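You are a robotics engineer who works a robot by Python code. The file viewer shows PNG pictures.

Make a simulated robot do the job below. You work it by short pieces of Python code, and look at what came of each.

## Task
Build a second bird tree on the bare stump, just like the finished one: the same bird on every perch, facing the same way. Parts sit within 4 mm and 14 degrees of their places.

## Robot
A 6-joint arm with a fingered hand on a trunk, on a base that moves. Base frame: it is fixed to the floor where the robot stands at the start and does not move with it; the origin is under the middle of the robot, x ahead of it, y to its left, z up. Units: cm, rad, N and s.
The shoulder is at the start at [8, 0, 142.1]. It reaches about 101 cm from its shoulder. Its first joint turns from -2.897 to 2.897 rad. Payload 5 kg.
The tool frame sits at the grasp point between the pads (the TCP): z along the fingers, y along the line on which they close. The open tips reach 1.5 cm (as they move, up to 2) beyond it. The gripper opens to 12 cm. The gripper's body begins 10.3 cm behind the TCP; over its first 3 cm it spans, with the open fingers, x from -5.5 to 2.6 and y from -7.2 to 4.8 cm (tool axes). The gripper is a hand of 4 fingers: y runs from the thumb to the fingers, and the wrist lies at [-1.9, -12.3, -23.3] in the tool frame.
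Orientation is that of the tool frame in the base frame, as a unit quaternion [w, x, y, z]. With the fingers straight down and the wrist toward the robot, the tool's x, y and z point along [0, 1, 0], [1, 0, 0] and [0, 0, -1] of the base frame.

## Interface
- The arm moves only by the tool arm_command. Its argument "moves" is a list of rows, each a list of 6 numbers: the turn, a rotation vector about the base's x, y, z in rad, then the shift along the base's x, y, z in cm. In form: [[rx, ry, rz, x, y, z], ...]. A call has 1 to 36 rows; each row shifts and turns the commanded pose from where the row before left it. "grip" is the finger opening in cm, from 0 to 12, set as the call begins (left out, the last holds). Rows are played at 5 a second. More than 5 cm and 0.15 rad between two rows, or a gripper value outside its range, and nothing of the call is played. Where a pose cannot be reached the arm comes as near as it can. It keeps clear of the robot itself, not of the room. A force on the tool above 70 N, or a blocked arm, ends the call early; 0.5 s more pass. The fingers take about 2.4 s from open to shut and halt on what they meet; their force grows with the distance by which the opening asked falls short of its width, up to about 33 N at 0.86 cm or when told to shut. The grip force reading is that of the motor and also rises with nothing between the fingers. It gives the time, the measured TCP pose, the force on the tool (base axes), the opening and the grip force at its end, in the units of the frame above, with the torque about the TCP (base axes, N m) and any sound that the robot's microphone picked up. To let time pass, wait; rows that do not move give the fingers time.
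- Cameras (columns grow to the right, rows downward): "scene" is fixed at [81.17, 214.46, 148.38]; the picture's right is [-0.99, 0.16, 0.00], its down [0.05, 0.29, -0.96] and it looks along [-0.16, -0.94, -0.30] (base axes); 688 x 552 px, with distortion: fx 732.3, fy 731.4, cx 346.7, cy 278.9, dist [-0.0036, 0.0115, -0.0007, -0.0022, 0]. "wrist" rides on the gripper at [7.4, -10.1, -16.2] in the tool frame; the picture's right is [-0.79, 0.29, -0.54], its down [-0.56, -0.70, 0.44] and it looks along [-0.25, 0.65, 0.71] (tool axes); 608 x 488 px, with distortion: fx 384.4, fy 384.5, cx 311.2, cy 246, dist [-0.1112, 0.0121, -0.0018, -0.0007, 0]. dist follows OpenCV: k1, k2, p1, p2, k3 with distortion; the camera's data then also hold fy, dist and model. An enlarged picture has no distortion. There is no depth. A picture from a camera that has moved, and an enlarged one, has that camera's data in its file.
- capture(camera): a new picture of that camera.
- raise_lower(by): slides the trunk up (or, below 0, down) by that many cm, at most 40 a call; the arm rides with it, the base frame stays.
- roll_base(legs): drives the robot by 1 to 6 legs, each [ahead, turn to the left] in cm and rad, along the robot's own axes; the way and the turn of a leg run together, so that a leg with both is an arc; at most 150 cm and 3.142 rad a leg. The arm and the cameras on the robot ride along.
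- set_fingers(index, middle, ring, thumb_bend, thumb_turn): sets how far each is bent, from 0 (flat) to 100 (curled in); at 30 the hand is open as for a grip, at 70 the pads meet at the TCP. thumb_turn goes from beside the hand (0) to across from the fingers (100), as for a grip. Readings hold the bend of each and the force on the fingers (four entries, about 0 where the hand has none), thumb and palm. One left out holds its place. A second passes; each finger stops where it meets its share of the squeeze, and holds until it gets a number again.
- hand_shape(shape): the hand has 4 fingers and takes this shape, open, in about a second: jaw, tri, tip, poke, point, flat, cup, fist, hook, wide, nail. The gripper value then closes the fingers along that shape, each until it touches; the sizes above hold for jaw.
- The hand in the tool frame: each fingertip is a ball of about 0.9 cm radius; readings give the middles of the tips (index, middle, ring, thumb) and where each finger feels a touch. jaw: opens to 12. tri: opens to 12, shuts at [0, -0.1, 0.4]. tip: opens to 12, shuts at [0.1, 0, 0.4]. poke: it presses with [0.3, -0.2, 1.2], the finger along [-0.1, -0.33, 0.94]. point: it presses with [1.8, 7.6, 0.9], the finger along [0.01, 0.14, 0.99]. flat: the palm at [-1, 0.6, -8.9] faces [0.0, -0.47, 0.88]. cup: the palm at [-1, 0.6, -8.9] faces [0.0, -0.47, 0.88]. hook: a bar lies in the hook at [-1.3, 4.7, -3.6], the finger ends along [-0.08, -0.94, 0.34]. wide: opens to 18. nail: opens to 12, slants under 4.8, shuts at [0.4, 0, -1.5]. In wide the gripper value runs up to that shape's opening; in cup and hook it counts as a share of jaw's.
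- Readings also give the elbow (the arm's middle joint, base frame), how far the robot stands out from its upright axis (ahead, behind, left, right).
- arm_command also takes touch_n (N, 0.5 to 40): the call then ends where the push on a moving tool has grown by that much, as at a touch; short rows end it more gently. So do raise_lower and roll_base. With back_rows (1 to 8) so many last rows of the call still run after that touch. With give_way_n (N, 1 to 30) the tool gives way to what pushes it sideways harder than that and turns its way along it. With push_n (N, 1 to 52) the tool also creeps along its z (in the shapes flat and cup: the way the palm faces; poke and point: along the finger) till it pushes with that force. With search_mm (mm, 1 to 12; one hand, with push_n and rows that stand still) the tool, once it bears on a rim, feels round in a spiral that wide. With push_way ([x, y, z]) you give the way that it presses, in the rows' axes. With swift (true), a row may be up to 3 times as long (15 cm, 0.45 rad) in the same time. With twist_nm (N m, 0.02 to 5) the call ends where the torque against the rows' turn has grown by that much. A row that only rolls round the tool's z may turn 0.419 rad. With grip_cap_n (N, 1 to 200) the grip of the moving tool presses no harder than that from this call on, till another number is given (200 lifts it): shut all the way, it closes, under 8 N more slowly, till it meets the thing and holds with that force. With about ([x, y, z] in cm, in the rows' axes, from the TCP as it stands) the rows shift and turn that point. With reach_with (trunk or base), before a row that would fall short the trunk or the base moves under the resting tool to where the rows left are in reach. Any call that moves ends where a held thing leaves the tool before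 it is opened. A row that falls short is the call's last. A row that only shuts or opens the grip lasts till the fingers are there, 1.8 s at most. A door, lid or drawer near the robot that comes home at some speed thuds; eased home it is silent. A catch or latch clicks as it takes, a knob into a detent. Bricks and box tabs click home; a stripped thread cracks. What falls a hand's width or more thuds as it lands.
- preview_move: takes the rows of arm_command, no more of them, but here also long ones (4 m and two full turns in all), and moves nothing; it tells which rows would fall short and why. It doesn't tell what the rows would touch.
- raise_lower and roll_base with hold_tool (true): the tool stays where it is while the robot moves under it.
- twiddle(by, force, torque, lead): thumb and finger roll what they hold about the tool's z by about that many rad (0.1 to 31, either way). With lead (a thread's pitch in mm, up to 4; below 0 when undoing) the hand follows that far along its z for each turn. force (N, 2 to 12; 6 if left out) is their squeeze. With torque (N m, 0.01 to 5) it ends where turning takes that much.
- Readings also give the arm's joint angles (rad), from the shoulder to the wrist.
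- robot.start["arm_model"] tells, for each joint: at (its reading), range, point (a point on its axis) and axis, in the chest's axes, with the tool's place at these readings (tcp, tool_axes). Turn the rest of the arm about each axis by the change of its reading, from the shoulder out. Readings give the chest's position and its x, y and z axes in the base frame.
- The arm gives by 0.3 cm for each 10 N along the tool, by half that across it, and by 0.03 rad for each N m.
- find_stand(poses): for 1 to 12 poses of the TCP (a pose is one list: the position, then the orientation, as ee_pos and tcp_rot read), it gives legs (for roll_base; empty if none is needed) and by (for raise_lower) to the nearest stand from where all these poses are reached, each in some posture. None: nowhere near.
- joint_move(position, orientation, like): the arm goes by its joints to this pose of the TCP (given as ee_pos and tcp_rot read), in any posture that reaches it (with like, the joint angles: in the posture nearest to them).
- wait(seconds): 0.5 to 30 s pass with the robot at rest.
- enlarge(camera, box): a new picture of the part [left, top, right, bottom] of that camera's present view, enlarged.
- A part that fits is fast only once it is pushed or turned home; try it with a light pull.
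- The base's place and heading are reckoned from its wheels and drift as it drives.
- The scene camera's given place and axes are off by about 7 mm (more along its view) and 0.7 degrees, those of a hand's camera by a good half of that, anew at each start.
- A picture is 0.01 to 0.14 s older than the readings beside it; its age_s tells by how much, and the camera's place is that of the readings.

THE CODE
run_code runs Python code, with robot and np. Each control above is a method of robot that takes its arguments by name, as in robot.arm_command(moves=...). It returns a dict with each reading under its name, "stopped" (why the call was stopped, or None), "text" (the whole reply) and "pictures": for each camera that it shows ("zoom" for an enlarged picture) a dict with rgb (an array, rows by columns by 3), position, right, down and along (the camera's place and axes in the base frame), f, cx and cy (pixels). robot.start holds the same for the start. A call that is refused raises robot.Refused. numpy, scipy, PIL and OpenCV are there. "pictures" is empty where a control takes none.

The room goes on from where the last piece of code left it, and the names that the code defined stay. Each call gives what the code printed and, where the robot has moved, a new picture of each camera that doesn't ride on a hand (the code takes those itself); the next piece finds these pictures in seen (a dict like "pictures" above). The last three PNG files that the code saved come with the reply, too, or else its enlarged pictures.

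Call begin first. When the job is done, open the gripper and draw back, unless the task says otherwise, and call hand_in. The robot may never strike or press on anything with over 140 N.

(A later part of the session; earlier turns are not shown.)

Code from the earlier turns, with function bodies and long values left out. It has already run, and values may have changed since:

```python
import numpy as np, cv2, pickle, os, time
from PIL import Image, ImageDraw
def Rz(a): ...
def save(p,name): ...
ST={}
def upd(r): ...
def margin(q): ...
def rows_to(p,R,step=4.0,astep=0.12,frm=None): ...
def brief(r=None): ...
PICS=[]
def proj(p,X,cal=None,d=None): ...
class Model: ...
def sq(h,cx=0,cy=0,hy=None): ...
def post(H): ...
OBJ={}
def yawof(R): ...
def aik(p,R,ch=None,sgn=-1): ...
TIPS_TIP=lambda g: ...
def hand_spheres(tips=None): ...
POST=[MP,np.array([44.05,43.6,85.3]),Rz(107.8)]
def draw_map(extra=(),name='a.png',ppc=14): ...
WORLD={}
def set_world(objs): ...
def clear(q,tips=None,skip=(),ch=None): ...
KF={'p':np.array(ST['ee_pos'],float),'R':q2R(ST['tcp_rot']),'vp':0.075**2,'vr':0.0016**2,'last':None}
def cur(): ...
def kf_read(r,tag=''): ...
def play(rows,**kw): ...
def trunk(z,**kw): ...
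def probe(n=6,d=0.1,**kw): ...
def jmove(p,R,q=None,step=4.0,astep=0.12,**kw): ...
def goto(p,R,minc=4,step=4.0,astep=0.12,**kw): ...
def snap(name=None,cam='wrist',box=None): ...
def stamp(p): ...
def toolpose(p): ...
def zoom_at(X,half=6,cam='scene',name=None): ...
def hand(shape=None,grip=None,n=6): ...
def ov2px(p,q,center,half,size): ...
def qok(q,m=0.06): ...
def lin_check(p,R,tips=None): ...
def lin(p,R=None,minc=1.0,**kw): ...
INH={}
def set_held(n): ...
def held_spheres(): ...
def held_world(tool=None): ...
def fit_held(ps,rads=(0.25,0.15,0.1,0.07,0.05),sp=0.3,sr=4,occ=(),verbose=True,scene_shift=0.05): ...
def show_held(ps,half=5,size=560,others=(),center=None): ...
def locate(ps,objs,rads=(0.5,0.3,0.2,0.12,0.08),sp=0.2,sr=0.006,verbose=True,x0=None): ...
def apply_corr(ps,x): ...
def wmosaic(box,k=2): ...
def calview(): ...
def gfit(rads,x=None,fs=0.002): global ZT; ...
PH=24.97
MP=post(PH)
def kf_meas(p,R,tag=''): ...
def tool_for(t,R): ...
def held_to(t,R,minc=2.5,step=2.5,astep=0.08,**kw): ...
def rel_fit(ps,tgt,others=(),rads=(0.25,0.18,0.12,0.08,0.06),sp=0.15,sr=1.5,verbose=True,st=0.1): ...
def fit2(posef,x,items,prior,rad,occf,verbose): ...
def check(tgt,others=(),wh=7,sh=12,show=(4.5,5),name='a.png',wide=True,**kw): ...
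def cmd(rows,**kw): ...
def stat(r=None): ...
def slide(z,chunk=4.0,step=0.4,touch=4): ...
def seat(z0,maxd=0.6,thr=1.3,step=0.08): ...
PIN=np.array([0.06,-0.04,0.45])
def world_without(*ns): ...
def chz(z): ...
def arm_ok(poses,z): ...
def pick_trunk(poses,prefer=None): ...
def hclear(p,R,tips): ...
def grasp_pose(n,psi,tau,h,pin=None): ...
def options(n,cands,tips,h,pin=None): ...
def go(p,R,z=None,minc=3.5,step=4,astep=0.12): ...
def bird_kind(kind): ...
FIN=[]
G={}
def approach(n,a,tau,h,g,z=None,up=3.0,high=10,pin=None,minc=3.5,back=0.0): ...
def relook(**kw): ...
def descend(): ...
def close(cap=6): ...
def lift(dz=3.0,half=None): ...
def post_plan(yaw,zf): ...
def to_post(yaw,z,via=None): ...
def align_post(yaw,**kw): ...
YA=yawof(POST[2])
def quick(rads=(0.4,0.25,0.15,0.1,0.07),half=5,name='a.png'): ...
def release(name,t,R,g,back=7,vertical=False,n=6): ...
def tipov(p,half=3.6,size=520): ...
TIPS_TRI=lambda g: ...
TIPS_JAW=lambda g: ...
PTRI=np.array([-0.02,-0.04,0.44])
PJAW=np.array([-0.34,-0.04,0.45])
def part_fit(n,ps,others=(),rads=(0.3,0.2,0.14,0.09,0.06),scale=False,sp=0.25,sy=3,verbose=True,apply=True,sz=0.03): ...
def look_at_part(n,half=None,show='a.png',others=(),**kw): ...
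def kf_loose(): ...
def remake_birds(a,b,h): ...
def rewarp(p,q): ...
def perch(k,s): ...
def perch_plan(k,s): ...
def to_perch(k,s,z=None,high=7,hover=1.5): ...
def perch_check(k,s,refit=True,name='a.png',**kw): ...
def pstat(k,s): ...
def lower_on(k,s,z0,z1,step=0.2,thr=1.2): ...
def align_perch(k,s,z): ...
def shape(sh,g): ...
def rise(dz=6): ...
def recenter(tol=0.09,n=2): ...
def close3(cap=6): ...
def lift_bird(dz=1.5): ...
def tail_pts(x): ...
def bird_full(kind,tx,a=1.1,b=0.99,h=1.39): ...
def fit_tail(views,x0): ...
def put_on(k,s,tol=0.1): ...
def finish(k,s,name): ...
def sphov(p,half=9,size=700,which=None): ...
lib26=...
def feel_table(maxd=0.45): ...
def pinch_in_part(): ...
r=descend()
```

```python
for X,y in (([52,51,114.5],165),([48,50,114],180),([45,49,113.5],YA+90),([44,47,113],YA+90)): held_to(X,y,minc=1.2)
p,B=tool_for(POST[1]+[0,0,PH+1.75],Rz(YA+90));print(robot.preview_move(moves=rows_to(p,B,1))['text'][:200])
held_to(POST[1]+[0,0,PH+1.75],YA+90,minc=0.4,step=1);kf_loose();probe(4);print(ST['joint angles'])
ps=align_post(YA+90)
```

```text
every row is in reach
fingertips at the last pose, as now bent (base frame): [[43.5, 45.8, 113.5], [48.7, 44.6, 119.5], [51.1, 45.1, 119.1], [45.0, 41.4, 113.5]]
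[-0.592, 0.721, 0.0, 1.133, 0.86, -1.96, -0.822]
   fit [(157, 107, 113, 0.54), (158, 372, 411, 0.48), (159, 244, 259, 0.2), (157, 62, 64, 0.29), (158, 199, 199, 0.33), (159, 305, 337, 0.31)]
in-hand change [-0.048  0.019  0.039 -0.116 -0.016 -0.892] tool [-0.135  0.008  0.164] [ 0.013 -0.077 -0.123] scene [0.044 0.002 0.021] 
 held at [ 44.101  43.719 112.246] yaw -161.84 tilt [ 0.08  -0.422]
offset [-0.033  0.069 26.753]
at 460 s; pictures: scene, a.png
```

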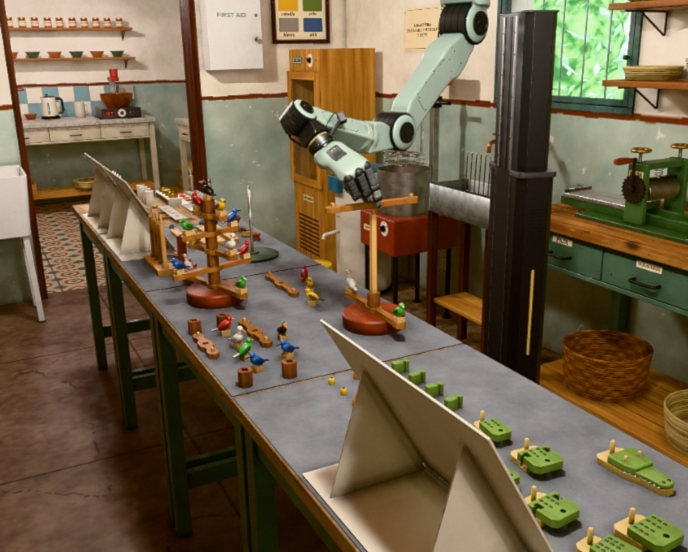

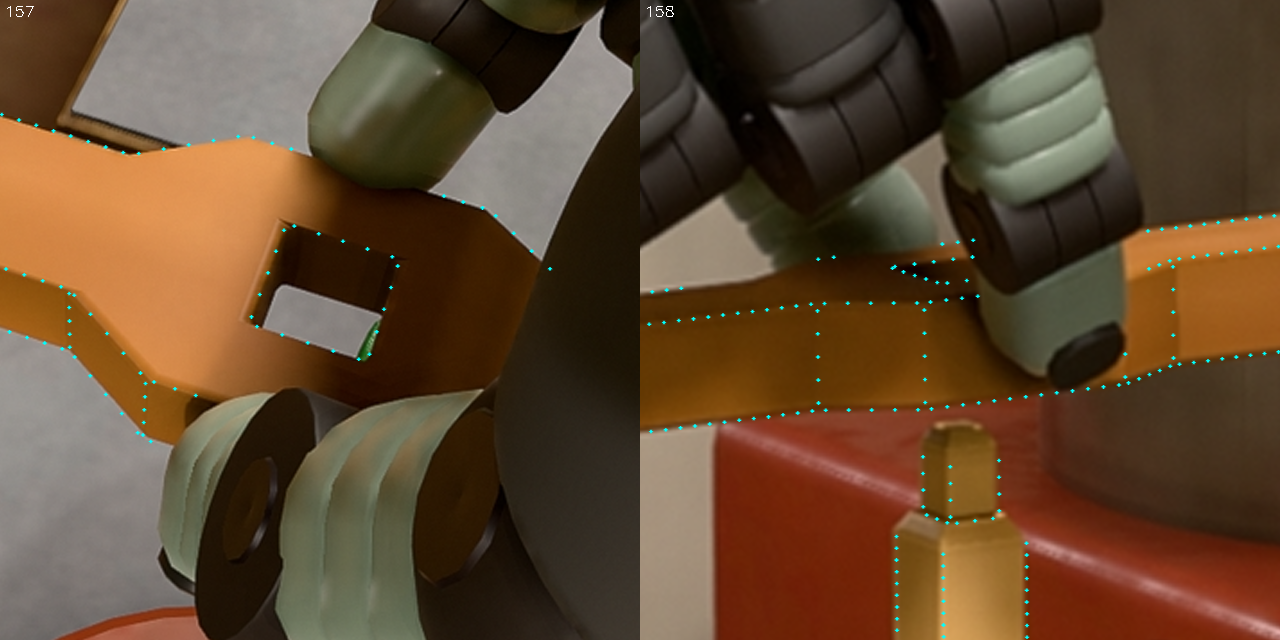

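```python
def tip_in(yaw):
    held_to(POST[1]+[0,0,PH+1.45],yaw,minc=None,step=0.5)
    r=held_to(POST[1]+[0,0,PH+0.2],yaw,minc=None,step=0.3,touch_n=3);stat()
    ps=check([POST],wh=5,show=(2.5,4),sr=2);print('offset',held_world()[0]-POST[1]);return ps
ps=tip_in(YA+90)
```

```text
z 25.17 off [ 0.001 -0.   ] F [-1.0, 1.3, 0.5] T [-0.01, -0.01, 0.02] ff 5.8 5.8 tips [0.19, 2.3, 0.55] [0.13, -2.3, 0.44] 
   fit [(160, 87, 95, 0.75), (161, 368, 415, 0.51), (162, 244, 262, 0.22), (160, 11, 11, 0.46), (161, 212, 212, 0.36), (162, 278, 297, 0.34)]
in-hand change [ 0.041  0.016  0.009 -0.115  0.386  1.331] tool [-0.01  -0.001  0.026] [ 0.011 -0.094 -0.123] scene [0.042 0.004 0.01 ] 
 held at [ 44.082  43.64  110.698] yaw -163.97 tilt [0.169 0.58 ]
offset [-0.053 -0.009 25.205]
at 462 s; pictures: scene, a.png
```

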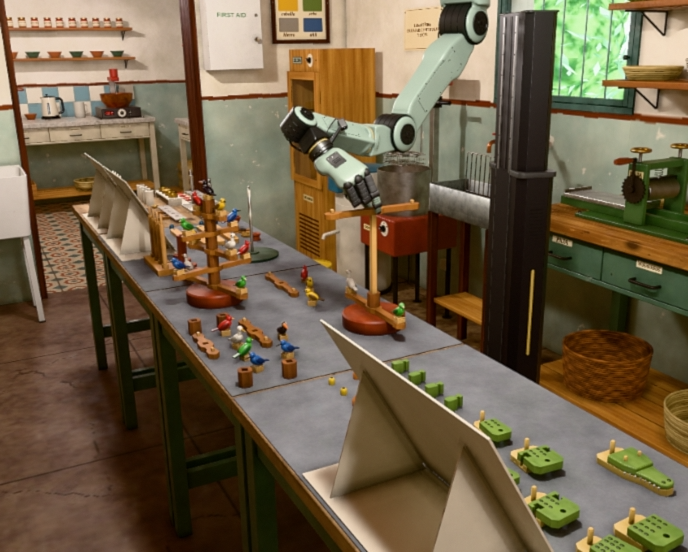

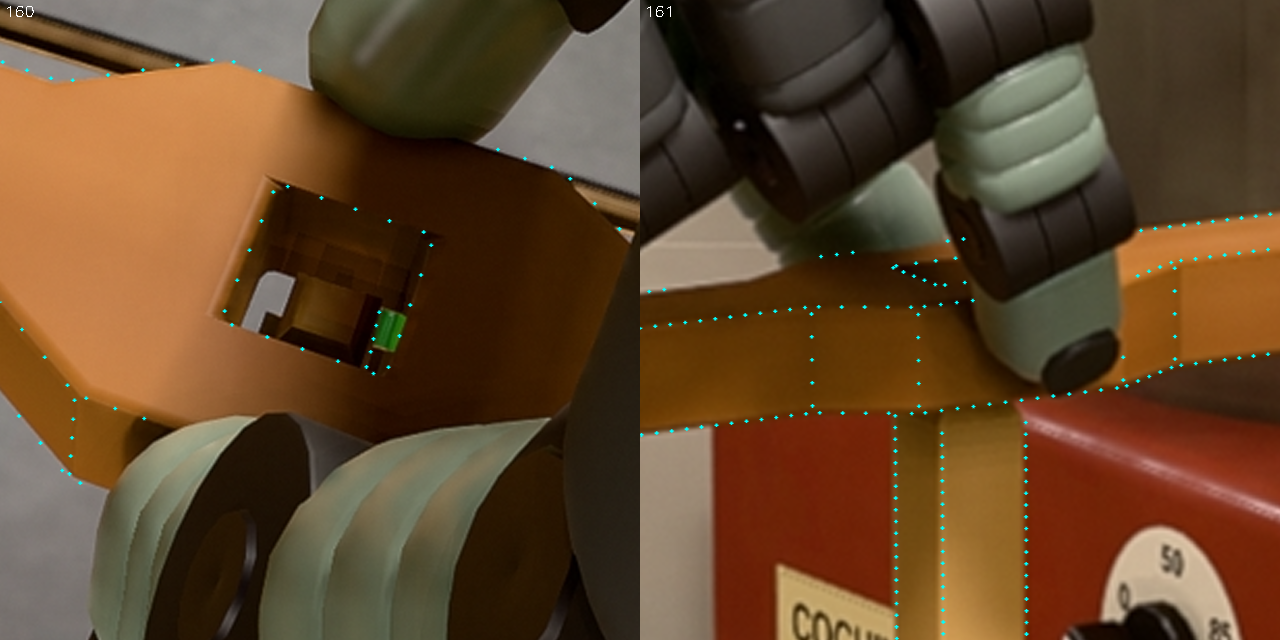

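```python
def add_peg(m,cx,z,h=0.9):
    m.loft(sq(.35,cx),z,sq(.35,cx),z+h-.16,e1=False);m.loft(sq(.35,cx),z+h-.16,sq(.21,cx),z+h,False,False,True);m.cap(sq(.21,cx),z+h)
PH=25.03;mm=post(PH);MP.P,MP.D,MP.T=mm.P,mm.D,mm.T
B=cur()[1];d=-0.08*B[:,1]+[0.04,0,0]
cmd([[0,0,0,d[0],d[1],0]]);
for i in range(3):
    r=cmd([[0,0,0,0,0,-0.25]]*4+[[0]*6]*3,touch_n=3);stat()
    if r['stopped']: break
ps=check([POST],wh=5,show=(3.5,4),sr=2);print('offset',held_world()[0]-POST[1])
```

```text
z 24.20 off [ 0.012 -0.085] F [-0.41, 0.05, -0.46] T [0.0, 0.01, -0.01] ff 5.8 5.9 tips [0.19, 2.3, 0.55] [0.13, -2.46, 0.38] 
z 23.20 off [ 0.014 -0.085] F [-0.47, 0.26, -0.36] T [0.0, -0.02, 0.0] ff 6.0 5.9 tips [0.19, 2.3, 0.55] [0.13, -2.46, 0.38] 
z 22.19 off [ 0.014 -0.082] F [-0.34, 0.55, -0.63] T [-0.02, -0.01, 0.0] ff 6.0 5.9 tips [0.19, 2.3, 0.55] [0.13, -2.46, 0.38] 
   fit [(163, 83, 89, 0.68), (164, 365, 410, 0.42), (165, 234, 251, 0.22), (163, 60, 62, 0.35), (164, 226, 227, 0.34), (165, 238, 281, 0.4)]
in-hand change [-0.037  0.018  0.005  0.512 -0.042 -0.96 ] tool [-0.021  0.082  0.037] [ 0.017 -0.029 -0.075] scene [ 0.048 -0.001  0.007] 
 held at [ 44.154  43.679 107.697] yaw -162.95 tilt [0.121 0.482]
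offset [ 0.02   0.029 22.204]
at 467 s; pictures: scene, a.png
```

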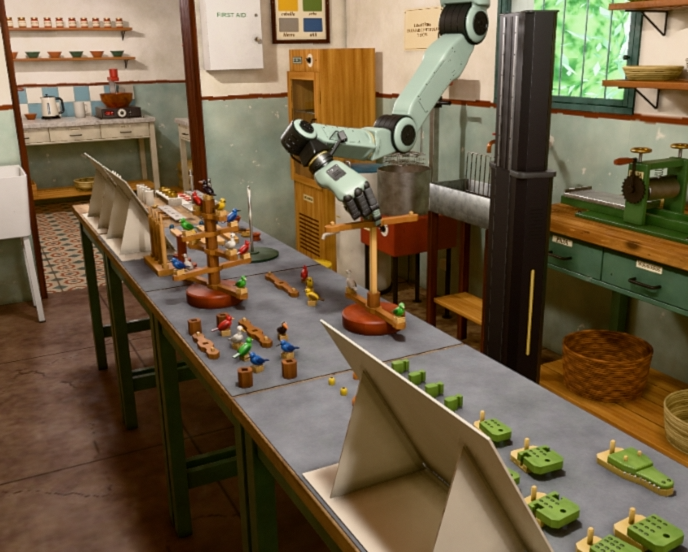

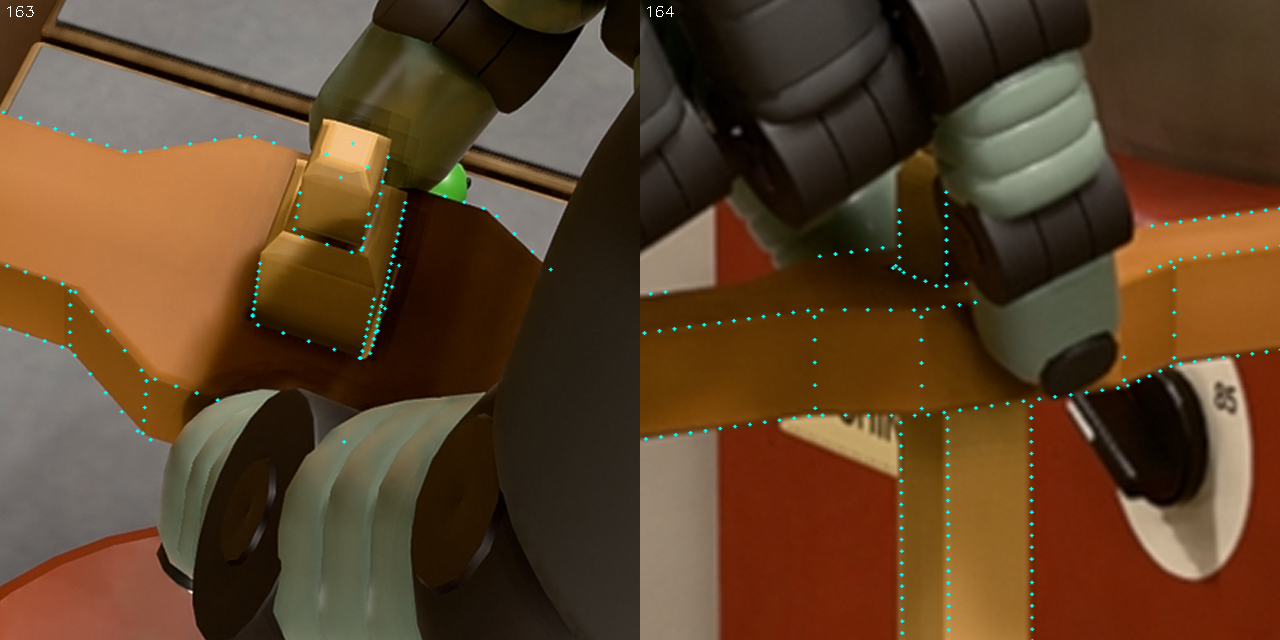

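```python
def post(H):
    m=Model();m.loft(sq(.6),0,sq(.6),H-.22,e1=False);m.loft(sq(.6),H-.22,sq(.38),H,False,False,False);m.cap(sq(.38),H);add_peg(m,0,H,1.1);return m.done(0.15)
mm=post(PH);MP.P,MP.D,MP.T=mm.P,mm.D,mm.T
def trunk_slide(d,chunk=3.0):
    while d>0.05:
        s=min(d,chunk);r=upd(robot.raise_lower(by=-s,touch_n=4));d-=s;KF['p'][2]-=s;KF['vp']+=0.04**2
        if r['stopped']: KF['vp']+=100
        kf_read(r,'trunk');r=cmd([[0]*6]*3);stat()
        if abs(r['mean force'][0])>2.5 or abs(r['mean force'][1])>2.5 or r['mean force'][2]>2: return False
    return True
if slide(18) and trunk_slide(10):
    ps=check([POST,OBJ['s1']],wh=7,show=(4,6),sr=2);print('offset',held_world()[0]-POST[1],ST['joint angles'])
```

```text
z 18.20 off [0.022 0.024] F [-0.01, 0.22, -0.33] T [-0.01, 0.01, 0.04] ff 5.4 5.4 tips [0.19, 2.3, 0.55] [0.02, -2.29, 0.41] 
z 18.00 off [0.023 0.019] F [0.85, 0.36, -0.32] T [0.03, 0.0, 0.0] ff 5.8 5.4 tips [0.19, 2.3, 0.55] [0.02, -2.29, 0.41] 
z 14.98 off [0.014 0.008] F [0.62, 0.91, -0.4] T [0.02, 0.0, -0.03] ff 5.8 5.1 tips [0.19, 2.3, 0.55] [0.07, -2.3, 0.37] 
z 12.00 off [ 0.011 -0.055] F [0.5, 0.94, -0.34] T [0.01, -0.01, -0.01] ff 5.8 5.1 tips [0.19, 2.3, 0.55] [0.03, -2.35, 0.43] 
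z 8.98 off [ 0.048 -0.083] F [-0.59, 0.35, -0.19] T [0.02, 0.01, 0.0] ff 5.5 5.3 tips [0.19, 2.3, 0.55] [0.03, -2.35, 0.43] 
z 8.02 off [ 0.047 -0.09 ] F [0.96, -0.02, -0.41] T [-0.03, -0.02, -0.02] ff 5.9 5.7 tips [0.19, 2.3, 0.55] [0.13, -2.31, 0.42] 
   fit [(166, 113, 120, 0.62), (167, 364, 401, 0.42), (168, 240, 258, 0.27), (166, 137, 139, 0.24), (166, 16, 28, 0.78), (167, 136, 166, 0.36), (167, 222, 255, 0.51), (168, 302, 306, 0.27), (168, 23, 28, 0.92)]
in-hand change [-0.006 -0.021 -0.045 -0.04  -0.428  0.407] tool [-0.139  0.101 -0.016] [-0.035  0.077 -0.094] scene [0.028 0.004 0.004] 
 held at [44.11  43.635 93.485] yaw -163.39 tilt [-0.181  0.459]
offset [-0.024 -0.015  7.992] [-0.588, 0.695, 0.0, 0.916, 0.805, -1.785, -1.0]
at 481 s; pictures: scene, a.png
```

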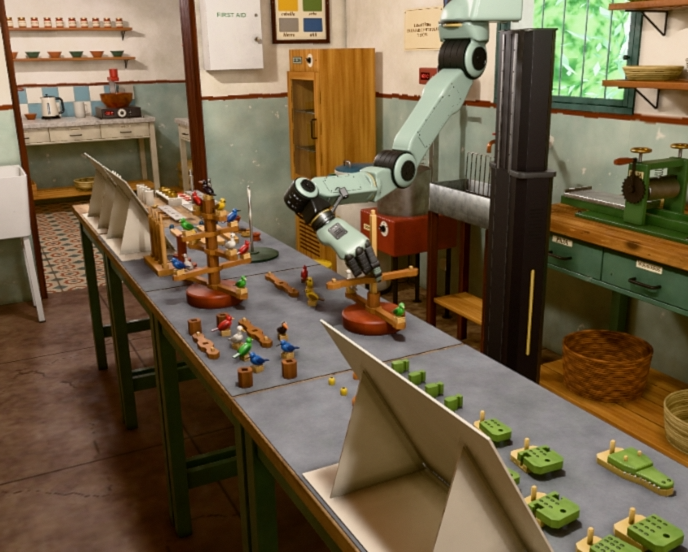

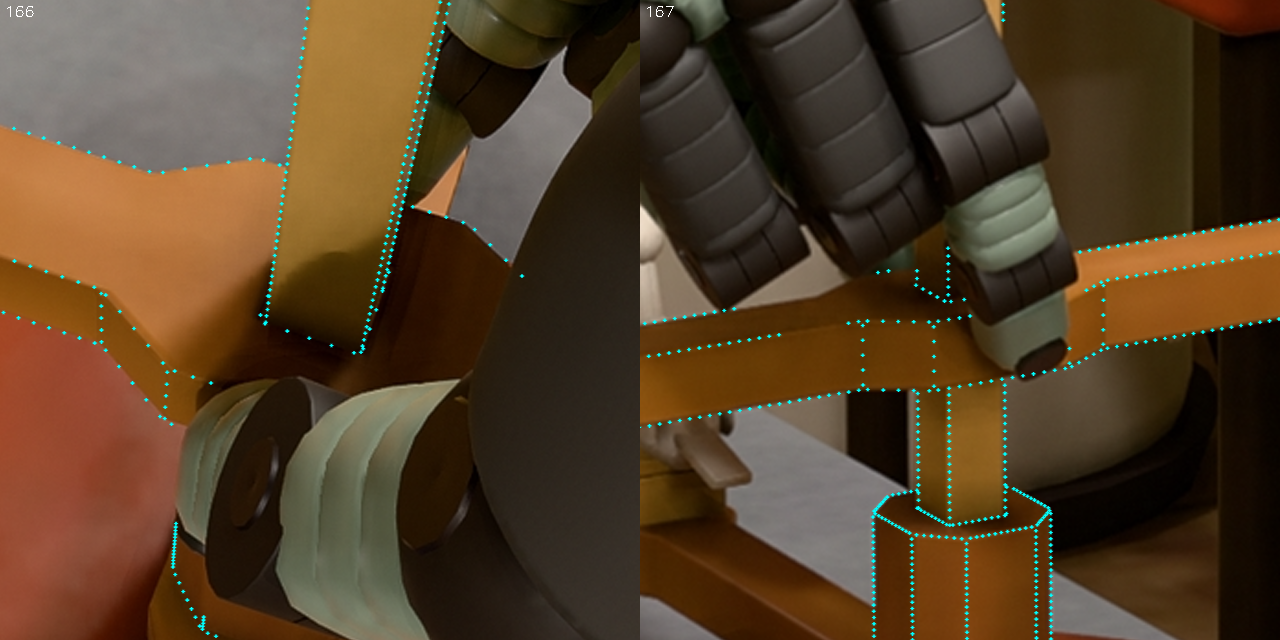

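```python
if slide(5.2,touch=3.5):
    print(seat(0,thr=1.0));cmd([[0,0,0,0,0,0.05],[0]*6]);print(held_world()[0]-POST[1])
    release('L2',POST[1]+[0,0,4.98],Rz(YA+90),4.6);kf_loose()
    ps=look_at_part('L2',half=12,sz=0.1,others=[POST])
```

```text
z 5.20 off [-0.022 -0.013] F [0.52, -0.32, -0.06] T [-0.02, 0.0, 0.04] ff 5.1 5.2 tips [0.19, 2.3, 0.55] [0.13, -2.31, 0.42] 
z 5.12 off [-0.022 -0.013] F [0.03, -0.04, -0.66] T [0.03, 0.0, 0.01] ff 5.0 5.3 tips [0.19, 2.3, 0.55] [0.12, -2.36, 0.33] 
z 5.04 off [-0.021 -0.013] F [1.27, -0.64, 0.47] T [0.0, 0.0, 0.0] ff 4.9 5.8 tips [0.19, 2.3, 0.55] [0.02, -2.36, 0.39] 
z 4.96 off [-0.017 -0.014] F [0.75, 0.75, 2.15] T [-0.03, -0.02, 0.0] ff 6.1 5.3 tips [0.19, 2.3, 0.55] [-0.01, -2.34, 0.35] 
True
[-0.017 -0.014  5.013]
hand tip 4.44 [54.0, 93.0, 95.0, 56.0, 100.0] [[0.1, 3.24, 0.53], [-1.1, -0.42, -5.54], [-3.22, -0.74, -6.56], [-0.06, -3.34, 0.41]]
t 493.1 pos [47.81, 44.46, 98.96] F [0.5, 0.8, -0.4] T [0.0, -0.01, 0.0] open 4.44 gf 0.0 ff [0.0, 0.0, 0.0, 0.0, 0.1, 0.0] stop None
   fit [(169, 237, 263, 0.34), (170, 407, 444, 0.59), (171, 247, 264, 0.22), (169, 275, 296, 0.19), (171, 400, 421, 0.24)]
L2 moved [-0.011 -0.028  0.032 -0.139] tool [-0.052  0.054 -0.015] [ 0.006 -0.012 -0.025]
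at 493 s; pictures: scene, a.png
```

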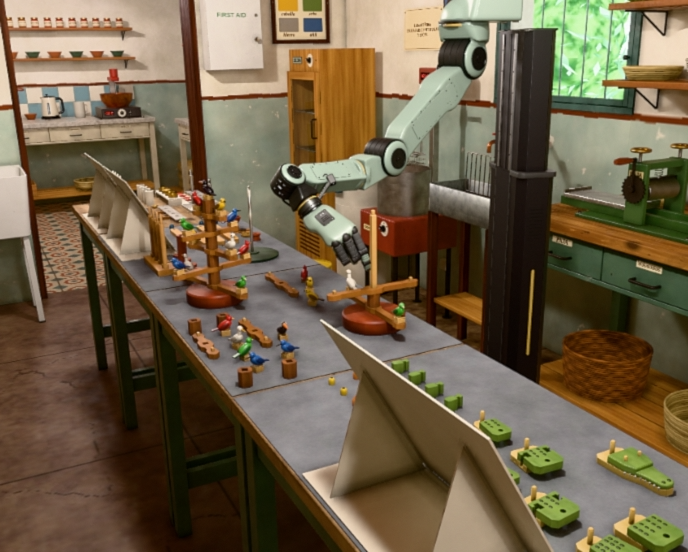

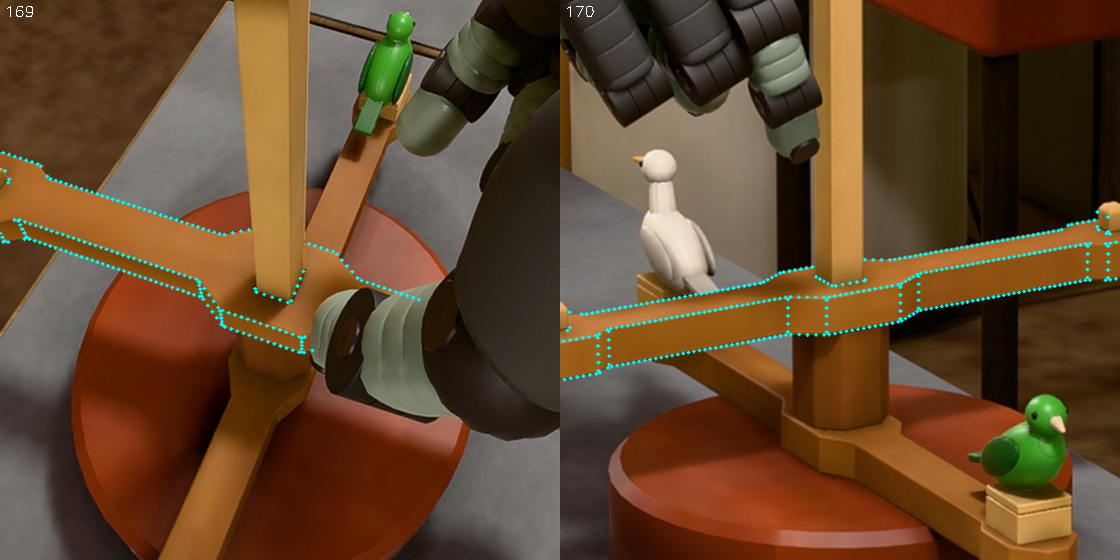

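```python
lin(cur()[0]-cur()[1][:,2]*3+[0,0,4],step=2,minc=0.5)
for n in ('sp4','sp3'): options(n,[(0,30),(45,30),(45,27),(0,27)],TIPS_TRI(3.9),2.5,PTRI)
options('L3',[(0,29)],TIPS_TIP(4.0),1.5)
options('yellow1',[(180,0)],TIPS_JAW(3.4),1.2,PJAW)
for n in ('sp4',):
    world_without(n);p,R=grasp_pose(n,yawof(OBJ[n][2])+45,28,2.5,PTRI);S=hand_spheres(TIPS_TRI(3.9)).copy();S[:,:3]=S[:,:3]@R.T+p;draw_map([S[S[:,2]<91]]);world_without()
```

```text
sp4 a 0 psi 24 tau 30 hand (-0.04, 'red1') [ 0.1 -4.2 -1.7] trunk (124, 5.4, np.float64(0.26))
sp4 a 45 psi 69 tau 30 hand (0.97, 'L4') [ 0.  -2.9  0.4] trunk (139, 6.8, np.float64(0.33))
sp4 a 45 psi 69 tau 27 hand (0.97, 'L4') [ 0.  -2.9  0.4] trunk (136, 7.0, np.float64(0.44))
sp4 a 0 psi 24 tau 27 hand (-0.04, 'red1') [ 0.1 -4.2 -1.7] trunk (121, 5.1, np.float64(0.25))
sp3 a 0 psi 16 tau 30 hand (0.21, 'sp4') [-3.4  0.7 -3.6] trunk None
sp3 a 45 psi 61 tau 30 hand (1.08, 'red1') [ 0.  -2.9  0.4] trunk (118, 5.0, np.float64(0.32))
sp3 a 45 psi 61 tau 27 hand (1.07, 'red1') [ 0.  -2.9  0.4] trunk (118, 6.1, np.float64(0.21))
sp3 a 0 psi 16 tau 27 hand (0.39, 'L5') [ 0.  -2.9  0.4] trunk None
L3 a 0 psi 107 tau 29 hand (1.56, 'red2') [ 0.1 -4.2 -1.7] trunk (145, 14.7, 0.6)
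yellow1 a 180 psi 160 tau 0 hand (4.02, 'yellow2') [ 0.2 -4.6 -3.8] trunk (145, 15.1, 0.47)
at 494 s; pictures: scene, a.png
```

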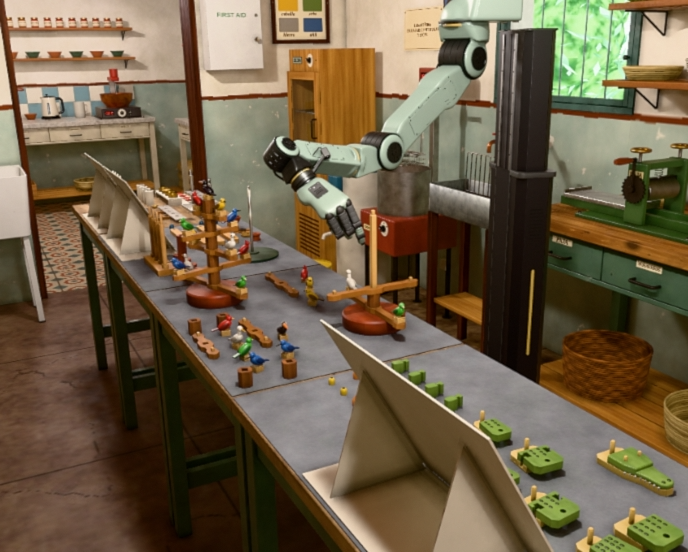

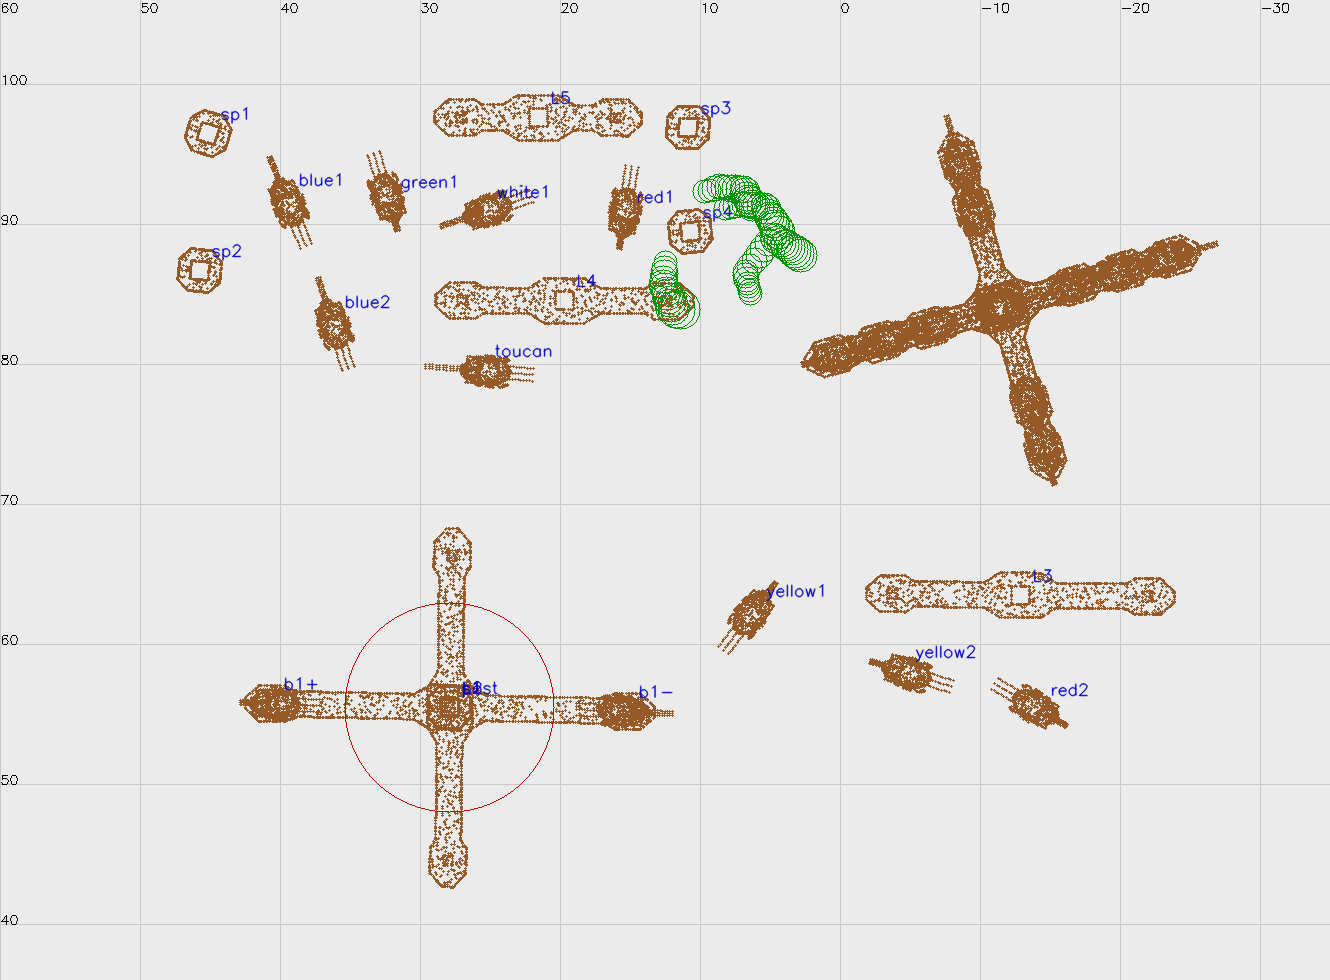

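```python
p,R=grasp_pose('sp4',yawof(OBJ['sp4'][2])+45,28,2.5,PTRI)
go(np.array([68,42,104.]),R,139)
shape('tri',4.0)
set_world(FIN);print('to finished tree',[hclear(p+[0,0,dz],R,ST['fingertips'])[0] for dz in (0,2,4,6,8,10,14)],[hclear(p+[0,0,dz]+Rz(100)[:,0]*dz*0.3,R,ST['fingertips'])[0] for dz in (0,2,4,6,8,10,14)]);world_without()
```

```text
hand tri 3.77 [56.0, 57.0, 95.0, 58.0, 100.0] [[1.07, 2.87, 0.47], [-1.11, 2.92, 0.52], [-3.29, -0.81, -6.5], [0.01, -2.94, 0.4]]
to finished tree [1.82, 3.04, 3.37, 3.13, 2.53, 2.63, 4.58] [1.82, 3.38, 4.5, 4.78, 4.86, 5.42, 7.56]
at 508 s; pictures: scene
```

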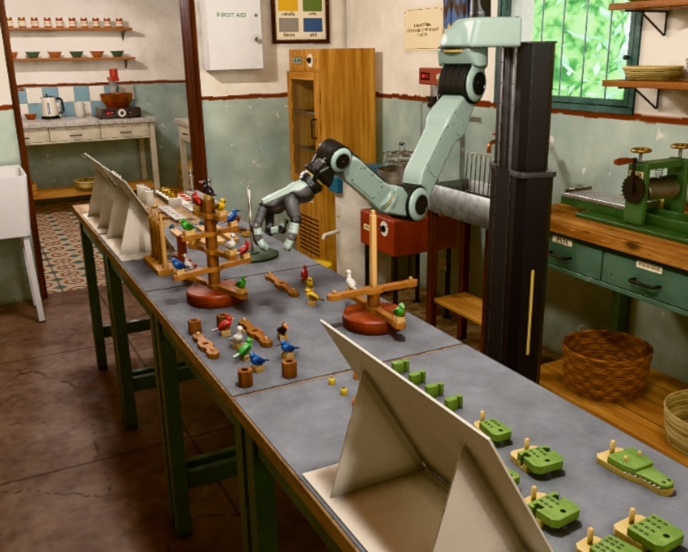

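```python
G.update(n='sp4',a=45,tau=28,h=2.5,pin=PTRI);hand(grip=4.1,n=3)
lin(p+[-1,3,10],R,minc=3,step=3);world_without('sp4');lin(p+[0,0,3],R,minc=1.2,step=1.5);kf_loose();probe(4)
ps=relook();s=zoom_at(cur()[0]+[0,-5,8],20,name='b.png')
```

```text
hand tri 3.77 [56.0, 57.0, 95.0, 58.0, 100.0] [[1.07, 2.87, 0.47], [-1.11, 2.92, 0.52], [-3.29, -0.81, -6.5], [0.01, -2.94, 0.4]]
   fit [(172, 90, 90, 0.29), (173, 161, 174, 0.27)]
sp4 moved [ 0.055  0.014 -0.024  0.443] tool [0.091 0.099 0.09 ] [ 0.014 -0.006 -0.001]
at 515 s; pictures: scene, a.png, b.png
```

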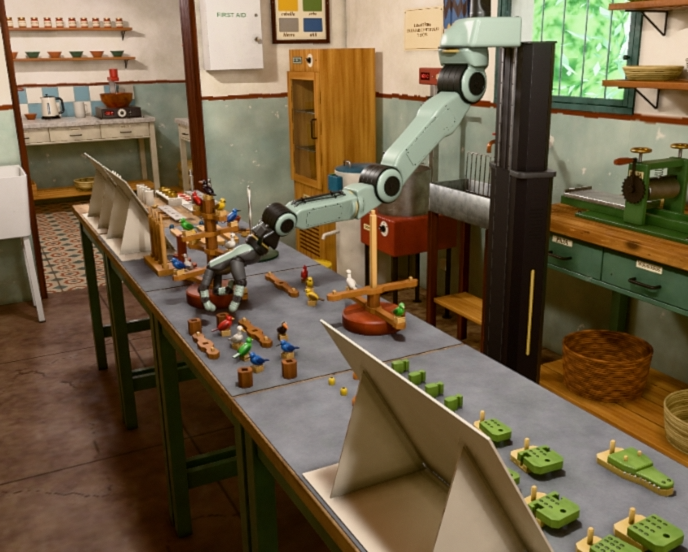

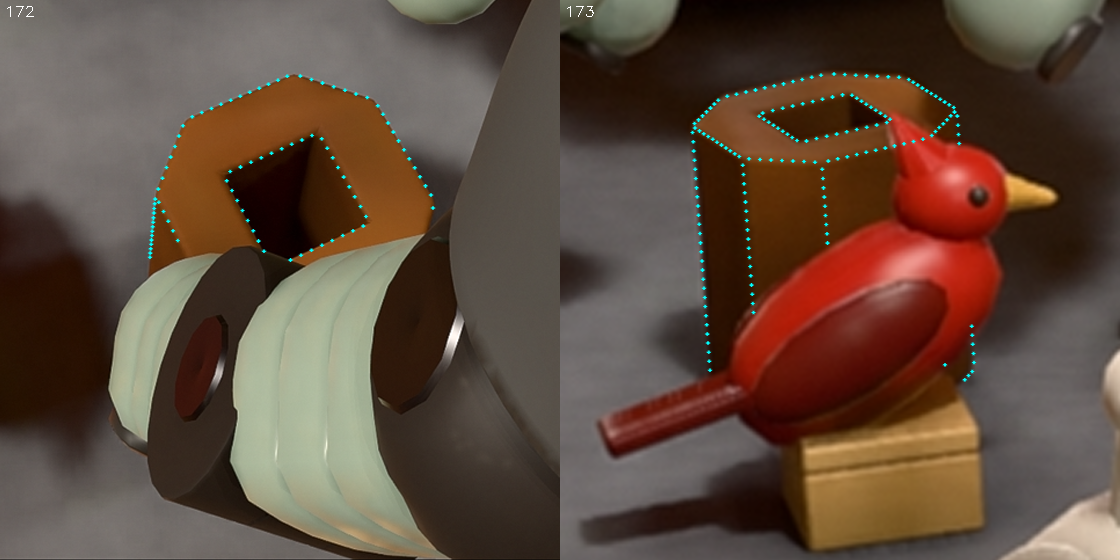

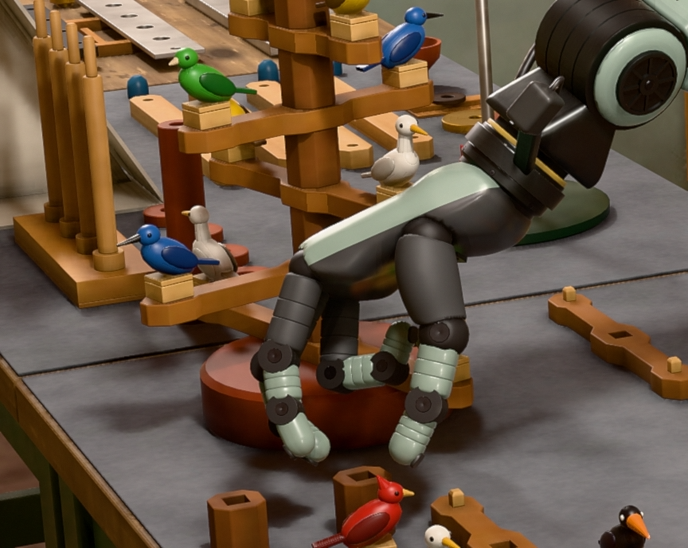

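```python
hand(grip=4.35,n=5)
r=descend()
if not r['stopped']:
    recenter(0.08);close3(6);ps=lift(2);print(pinch_in_part())
    upd(robot.wait(seconds=5));quick(rads=(0.25,0.15,0.1,0.07),name='b.png');print(pinch_in_part())
```

```text
hand tri 3.92 [56.0, 55.0, 95.0, 58.0, 100.0] [[1.08, 2.96, 0.48], [-1.11, 3.11, 0.45], [-3.29, -0.81, -6.5], [-0.05, -3.12, 0.41]]
hand clearance (0.87, 'L4', array([ 0. , -3.1,  0.4]))
t 523.2 pos [81.61, 37.49, 84.6] F [0.3, -0.3, -1.0] T [0.04, -0.01, -0.02] open 3.92 gf 0.0 ff [0.1, 0.0, 0.0, 0.1, 0.0, 0.0] stop None
   fit [(175, 171, 216, 0.27), (176, 164, 174, 0.27)]
sp4 moved [ 0.003  0.015  0.003 -0.019] tool [-0.094 -0.101 -0.16 ] [-0.002  0.006  0.   ]
grasp error (tool axes) [-0.214 -0.056  0.08 ] z -0.17
   fit [(177, 167, 196, 0.25), (178, 163, 174, 0.24)]
sp4 moved [-0.002 -0.005 -0.002 -0.071] tool [0.075 0.013 0.122] [ 0.003 -0.     0.001]
grasp error (tool axes) [ 0.054  0.052 -0.076] z 0.09
t 527.6 pos [81.64, 37.59, 84.9] F [-1.1, -0.3, -0.2] T [0.0, -0.01, 0.04] open 2.35 gf 6.0 ff [3.2, 4.0, 0.1, 0.1, 6.5, 0.0] stop None
[[1.1, 1.82, 0.46], [-1.05, 2.41, 0.55], [-3.37, -0.48, -7.74], [-0.06, -2.24, 0.41]] [[0.64, 1.42, 0.26], [-0.9, 1.63, 0.53], None, [0.07, -1.35, 0.47]]
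t 529.9 pos [81.62, 37.62, 86.79] F [-0.1, -0.6, 1.1] T [0.0, -0.02, 0.01] open 2.34 gf 5.7 ff [3.0, 3.8, 0.1, 0.1, 6.3, 0.0] stop None
[[1.1, 1.82, 0.46], [-1.05, 2.41, 0.55], [-3.37, -0.48, -7.74], [-0.06, -2.24, 0.41]] [[0.73, 1.35, 0.27], [-0.94, 1.72, 0.57], None, [0.13, -1.42, 0.39]]
   fit [(179, 132, 140, 0.36), (180, 169, 195, 0.29)]
held: change [-0.069  0.275 -0.134  0.295  5.309  2.284] scene shift [-0.096  0.022 -0.068] | in tool [-1.231  0.162  2.63 ] | world [82.056 37.719 83.933] yaw 22.41 tilt [-0.691 -5.388]
[array([ 1.437, -0.107,  2.958]), array([ 0.75 , -1.416,  2.047]), array([-0.929,  1.405,  2.557])]
   fit [(181, 139, 146, 0.33), (182, 183, 205, 0.36)]
held: change [ 0.003 -0.031 -0.021 -0.46   0.061  0.007] scene shift [-0.092  0.018 -0.06 ] | in tool [-1.227  0.139  2.61 ] | world [82.032 37.721 83.953] yaw 22.20 tilt [-1.11  -5.301]
[array([ 1.395, -0.128,  2.905]), array([ 0.865, -1.439,  2.081]), array([-1.052,  1.284,  2.497])]
at 535 s; pictures: scene, a.png, b.png
```

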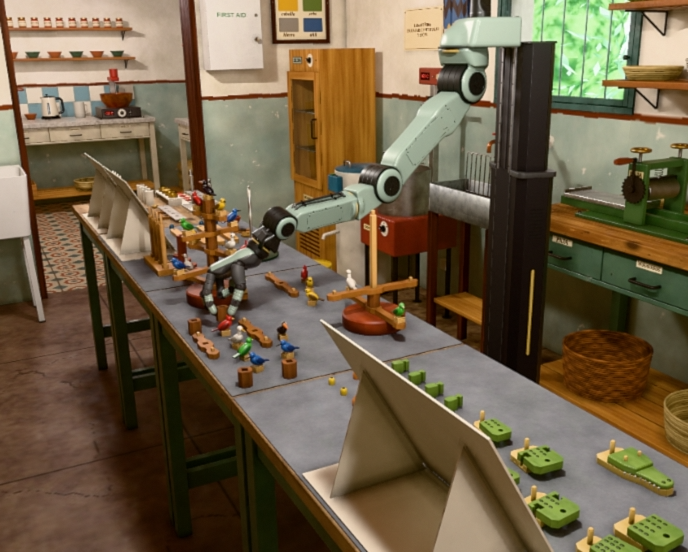

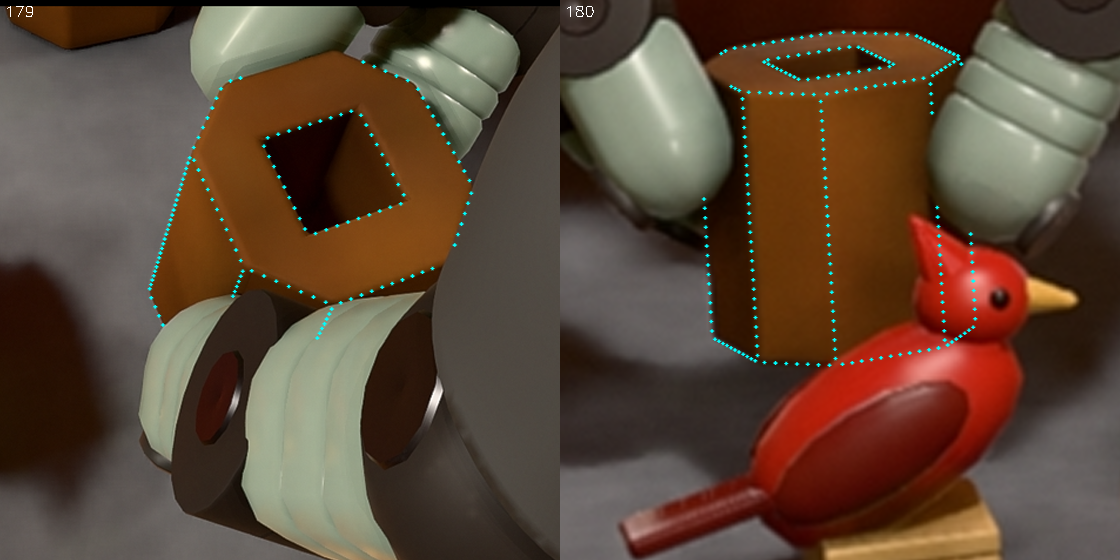

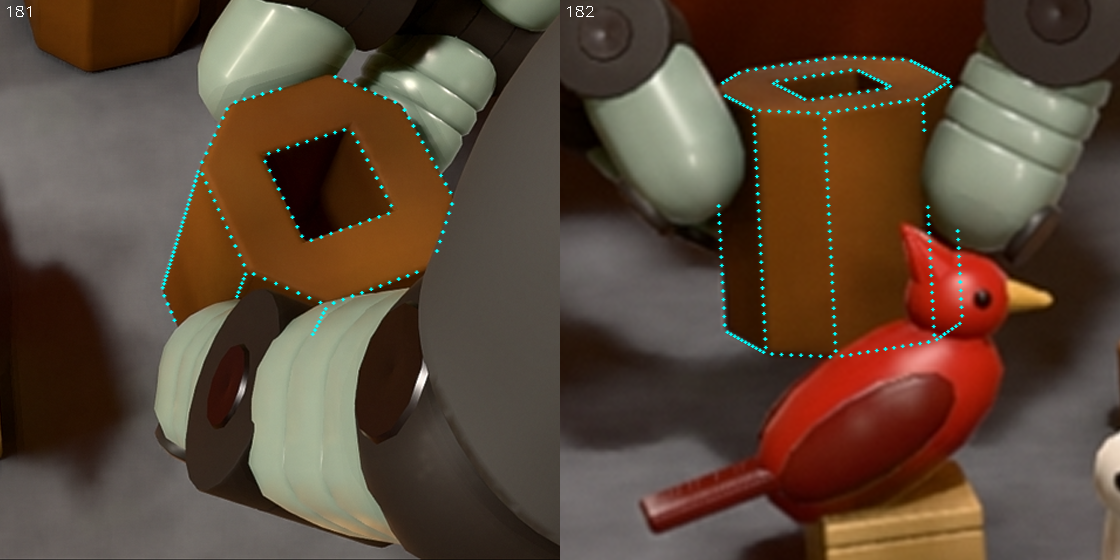

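```python
p,B=tool_for(POST[1]+[0,0,6.4],Rz(YA-90));print('tau',np.degrees(np.arcsin(B[2,0])),'roll',np.degrees(np.arcsin(B[2,1])))
set_world([POST]);S=hand_spheres().copy();W=S[:,:3]@B.T+p;d=WORLD['tree'].query(W)[0]-S[:,3];i=np.argsort(d)[:6];print(np.c_[S[i],d[i]]);world_without()
ax=lambda z:INH['t']+INH['R'][:,2]*z
for z in (8,10,12,14,16,18,20): print(z,ax(z))
aa,BB=toolpose(PICS[167]);im=Image.open('pics/'+[f for f in sorted(os.listdir('pics')) if f.endswith('scene.png')][-1]);
w=snap();
im=w['rgb'].copy()
for dx in (-.6,.6):
  for dy in (-.6,.6):
    P=np.array([INH['t']+INH['R']@np.array([dx,dy,z]) for z in np.arange(3.6,17,0.25)]);a_,B_=toolpose(w)
    for q in proj(w,P@B_.T+a_):
        if 0<q[0]<608 and 0<q[1]<488: cv2.circle(im,(int(q[0]),int(q[1])),1,(255,0,255),-1)
save(np.hstack([cv2.resize(im,None,fx=1.3,fy=1.3),cv2.resize(PICS[168]['rgb'],None,fx=1.3,fy=1.3)]),'a.png')
```

```text
tau 22.571761633876942 roll 0.8182172569984106
[[  1.      1.062 -10.5     1.912   0.351]
 [  1.      0.125 -11.      1.925   0.401]
 [ -1.1     2.4     0.4     0.9     0.65 ]
 [  1.      2.    -10.      1.9     0.687]
 [ -0.1    -2.3     0.4     0.92    0.714]
 [  1.2     1.9     0.5     0.9     0.757]]
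8 [ 1.843  0.253 -4.777]
10 [ 2.611  0.281 -6.623]
12 [ 3.379  0.31  -8.47 ]
14 [  4.146   0.339 -10.316]
16 [  4.914   0.367 -12.163]
18 [  5.682   0.396 -14.01 ]
20 [  6.449   0.424 -15.856]
at 535 s; pictures: a.png
```

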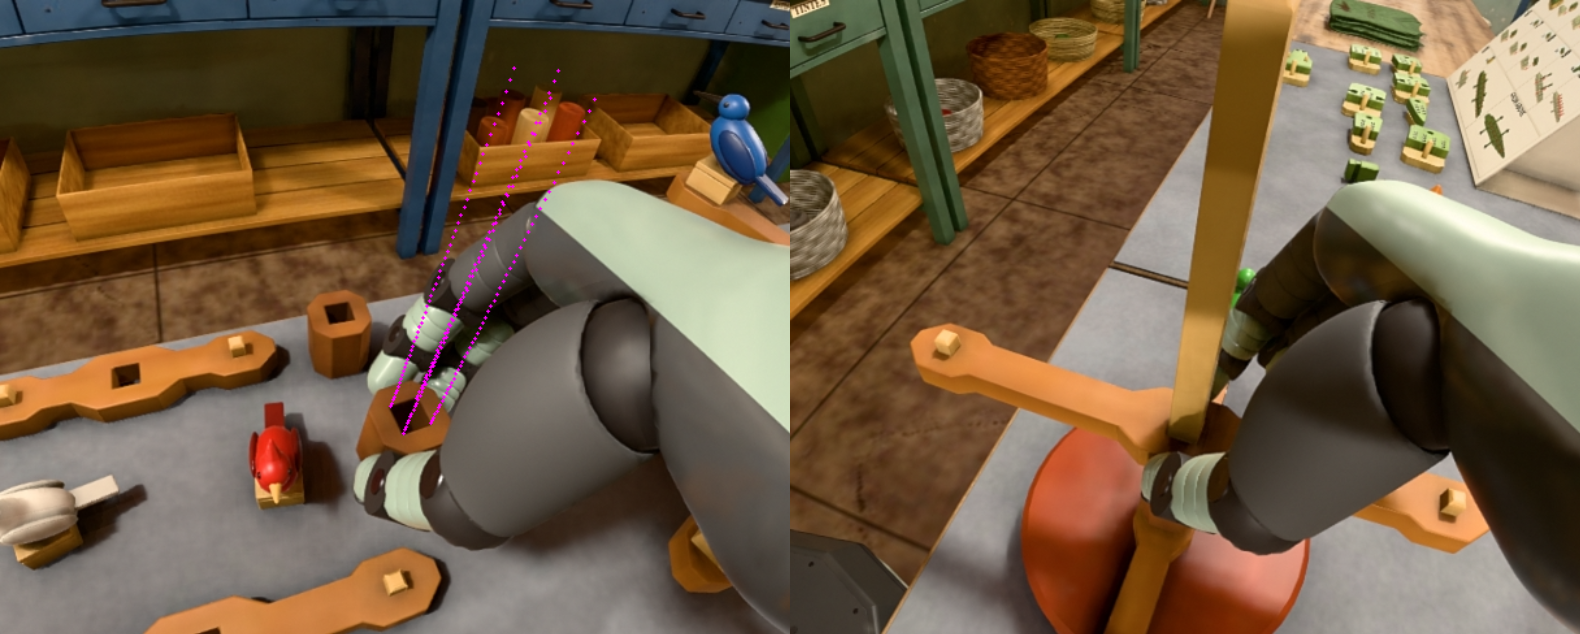

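```python
lin(cur()[0]+[0,0,1.5],minc=0.3,step=1.5);lin(cur()[0]+[-1.5,3,8],minc=0.8,step=2);lin(cur()[0]+[-8,2,3],minc=3,step=3)
o=post_plan(YA-90,6.4)
to_post(YA-90,o[0]);kf_loose();probe(2);brief()
ps=align_post(YA-90);print(pinch_in_part())
```

```text
hand [(5.17, 'post'), (1.4, 'post'), (0.63, 'post'), (0.63, 'post'), (0.35, 'post'), (0.35, 'post')]
trunk (155.7, 11.6, 0.18)
t 548.3 pos [43.74, 43.65, 115.3] F [-0.1, 1.1, 0.2] T [0.01, 0.02, -0.01] open 2.51 gf 5.9 ff [2.4, 4.3, 0.0, 0.1, 6.2, 0.1] stop None
   fit [(184, 140, 143, 0.3), (185, 210, 239, 0.33), (186, 140, 143, 0.26), (184, 196, 199, 0.12), (185, 202, 202, 0.41), (186, 310, 400, 0.32)]
in-hand change [ 0.145 -0.041 -0.091  1.256  2.679  1.331] tool [-0.034  0.101  0.113] [-0.052 -0.079 -0.007] scene [ 0.044 -0.006  0.002] 
 held at [ 43.856  43.773 112.644] yaw 16.36 tilt [-0.064 -3.258]
offset [-0.279  0.123 27.151]
[array([ 1.537, -0.122,  2.749]), array([ 0.788, -1.492,  2.056]), array([-1.059,  1.176,  2.413])]
at 548 s; pictures: scene, a.png
```

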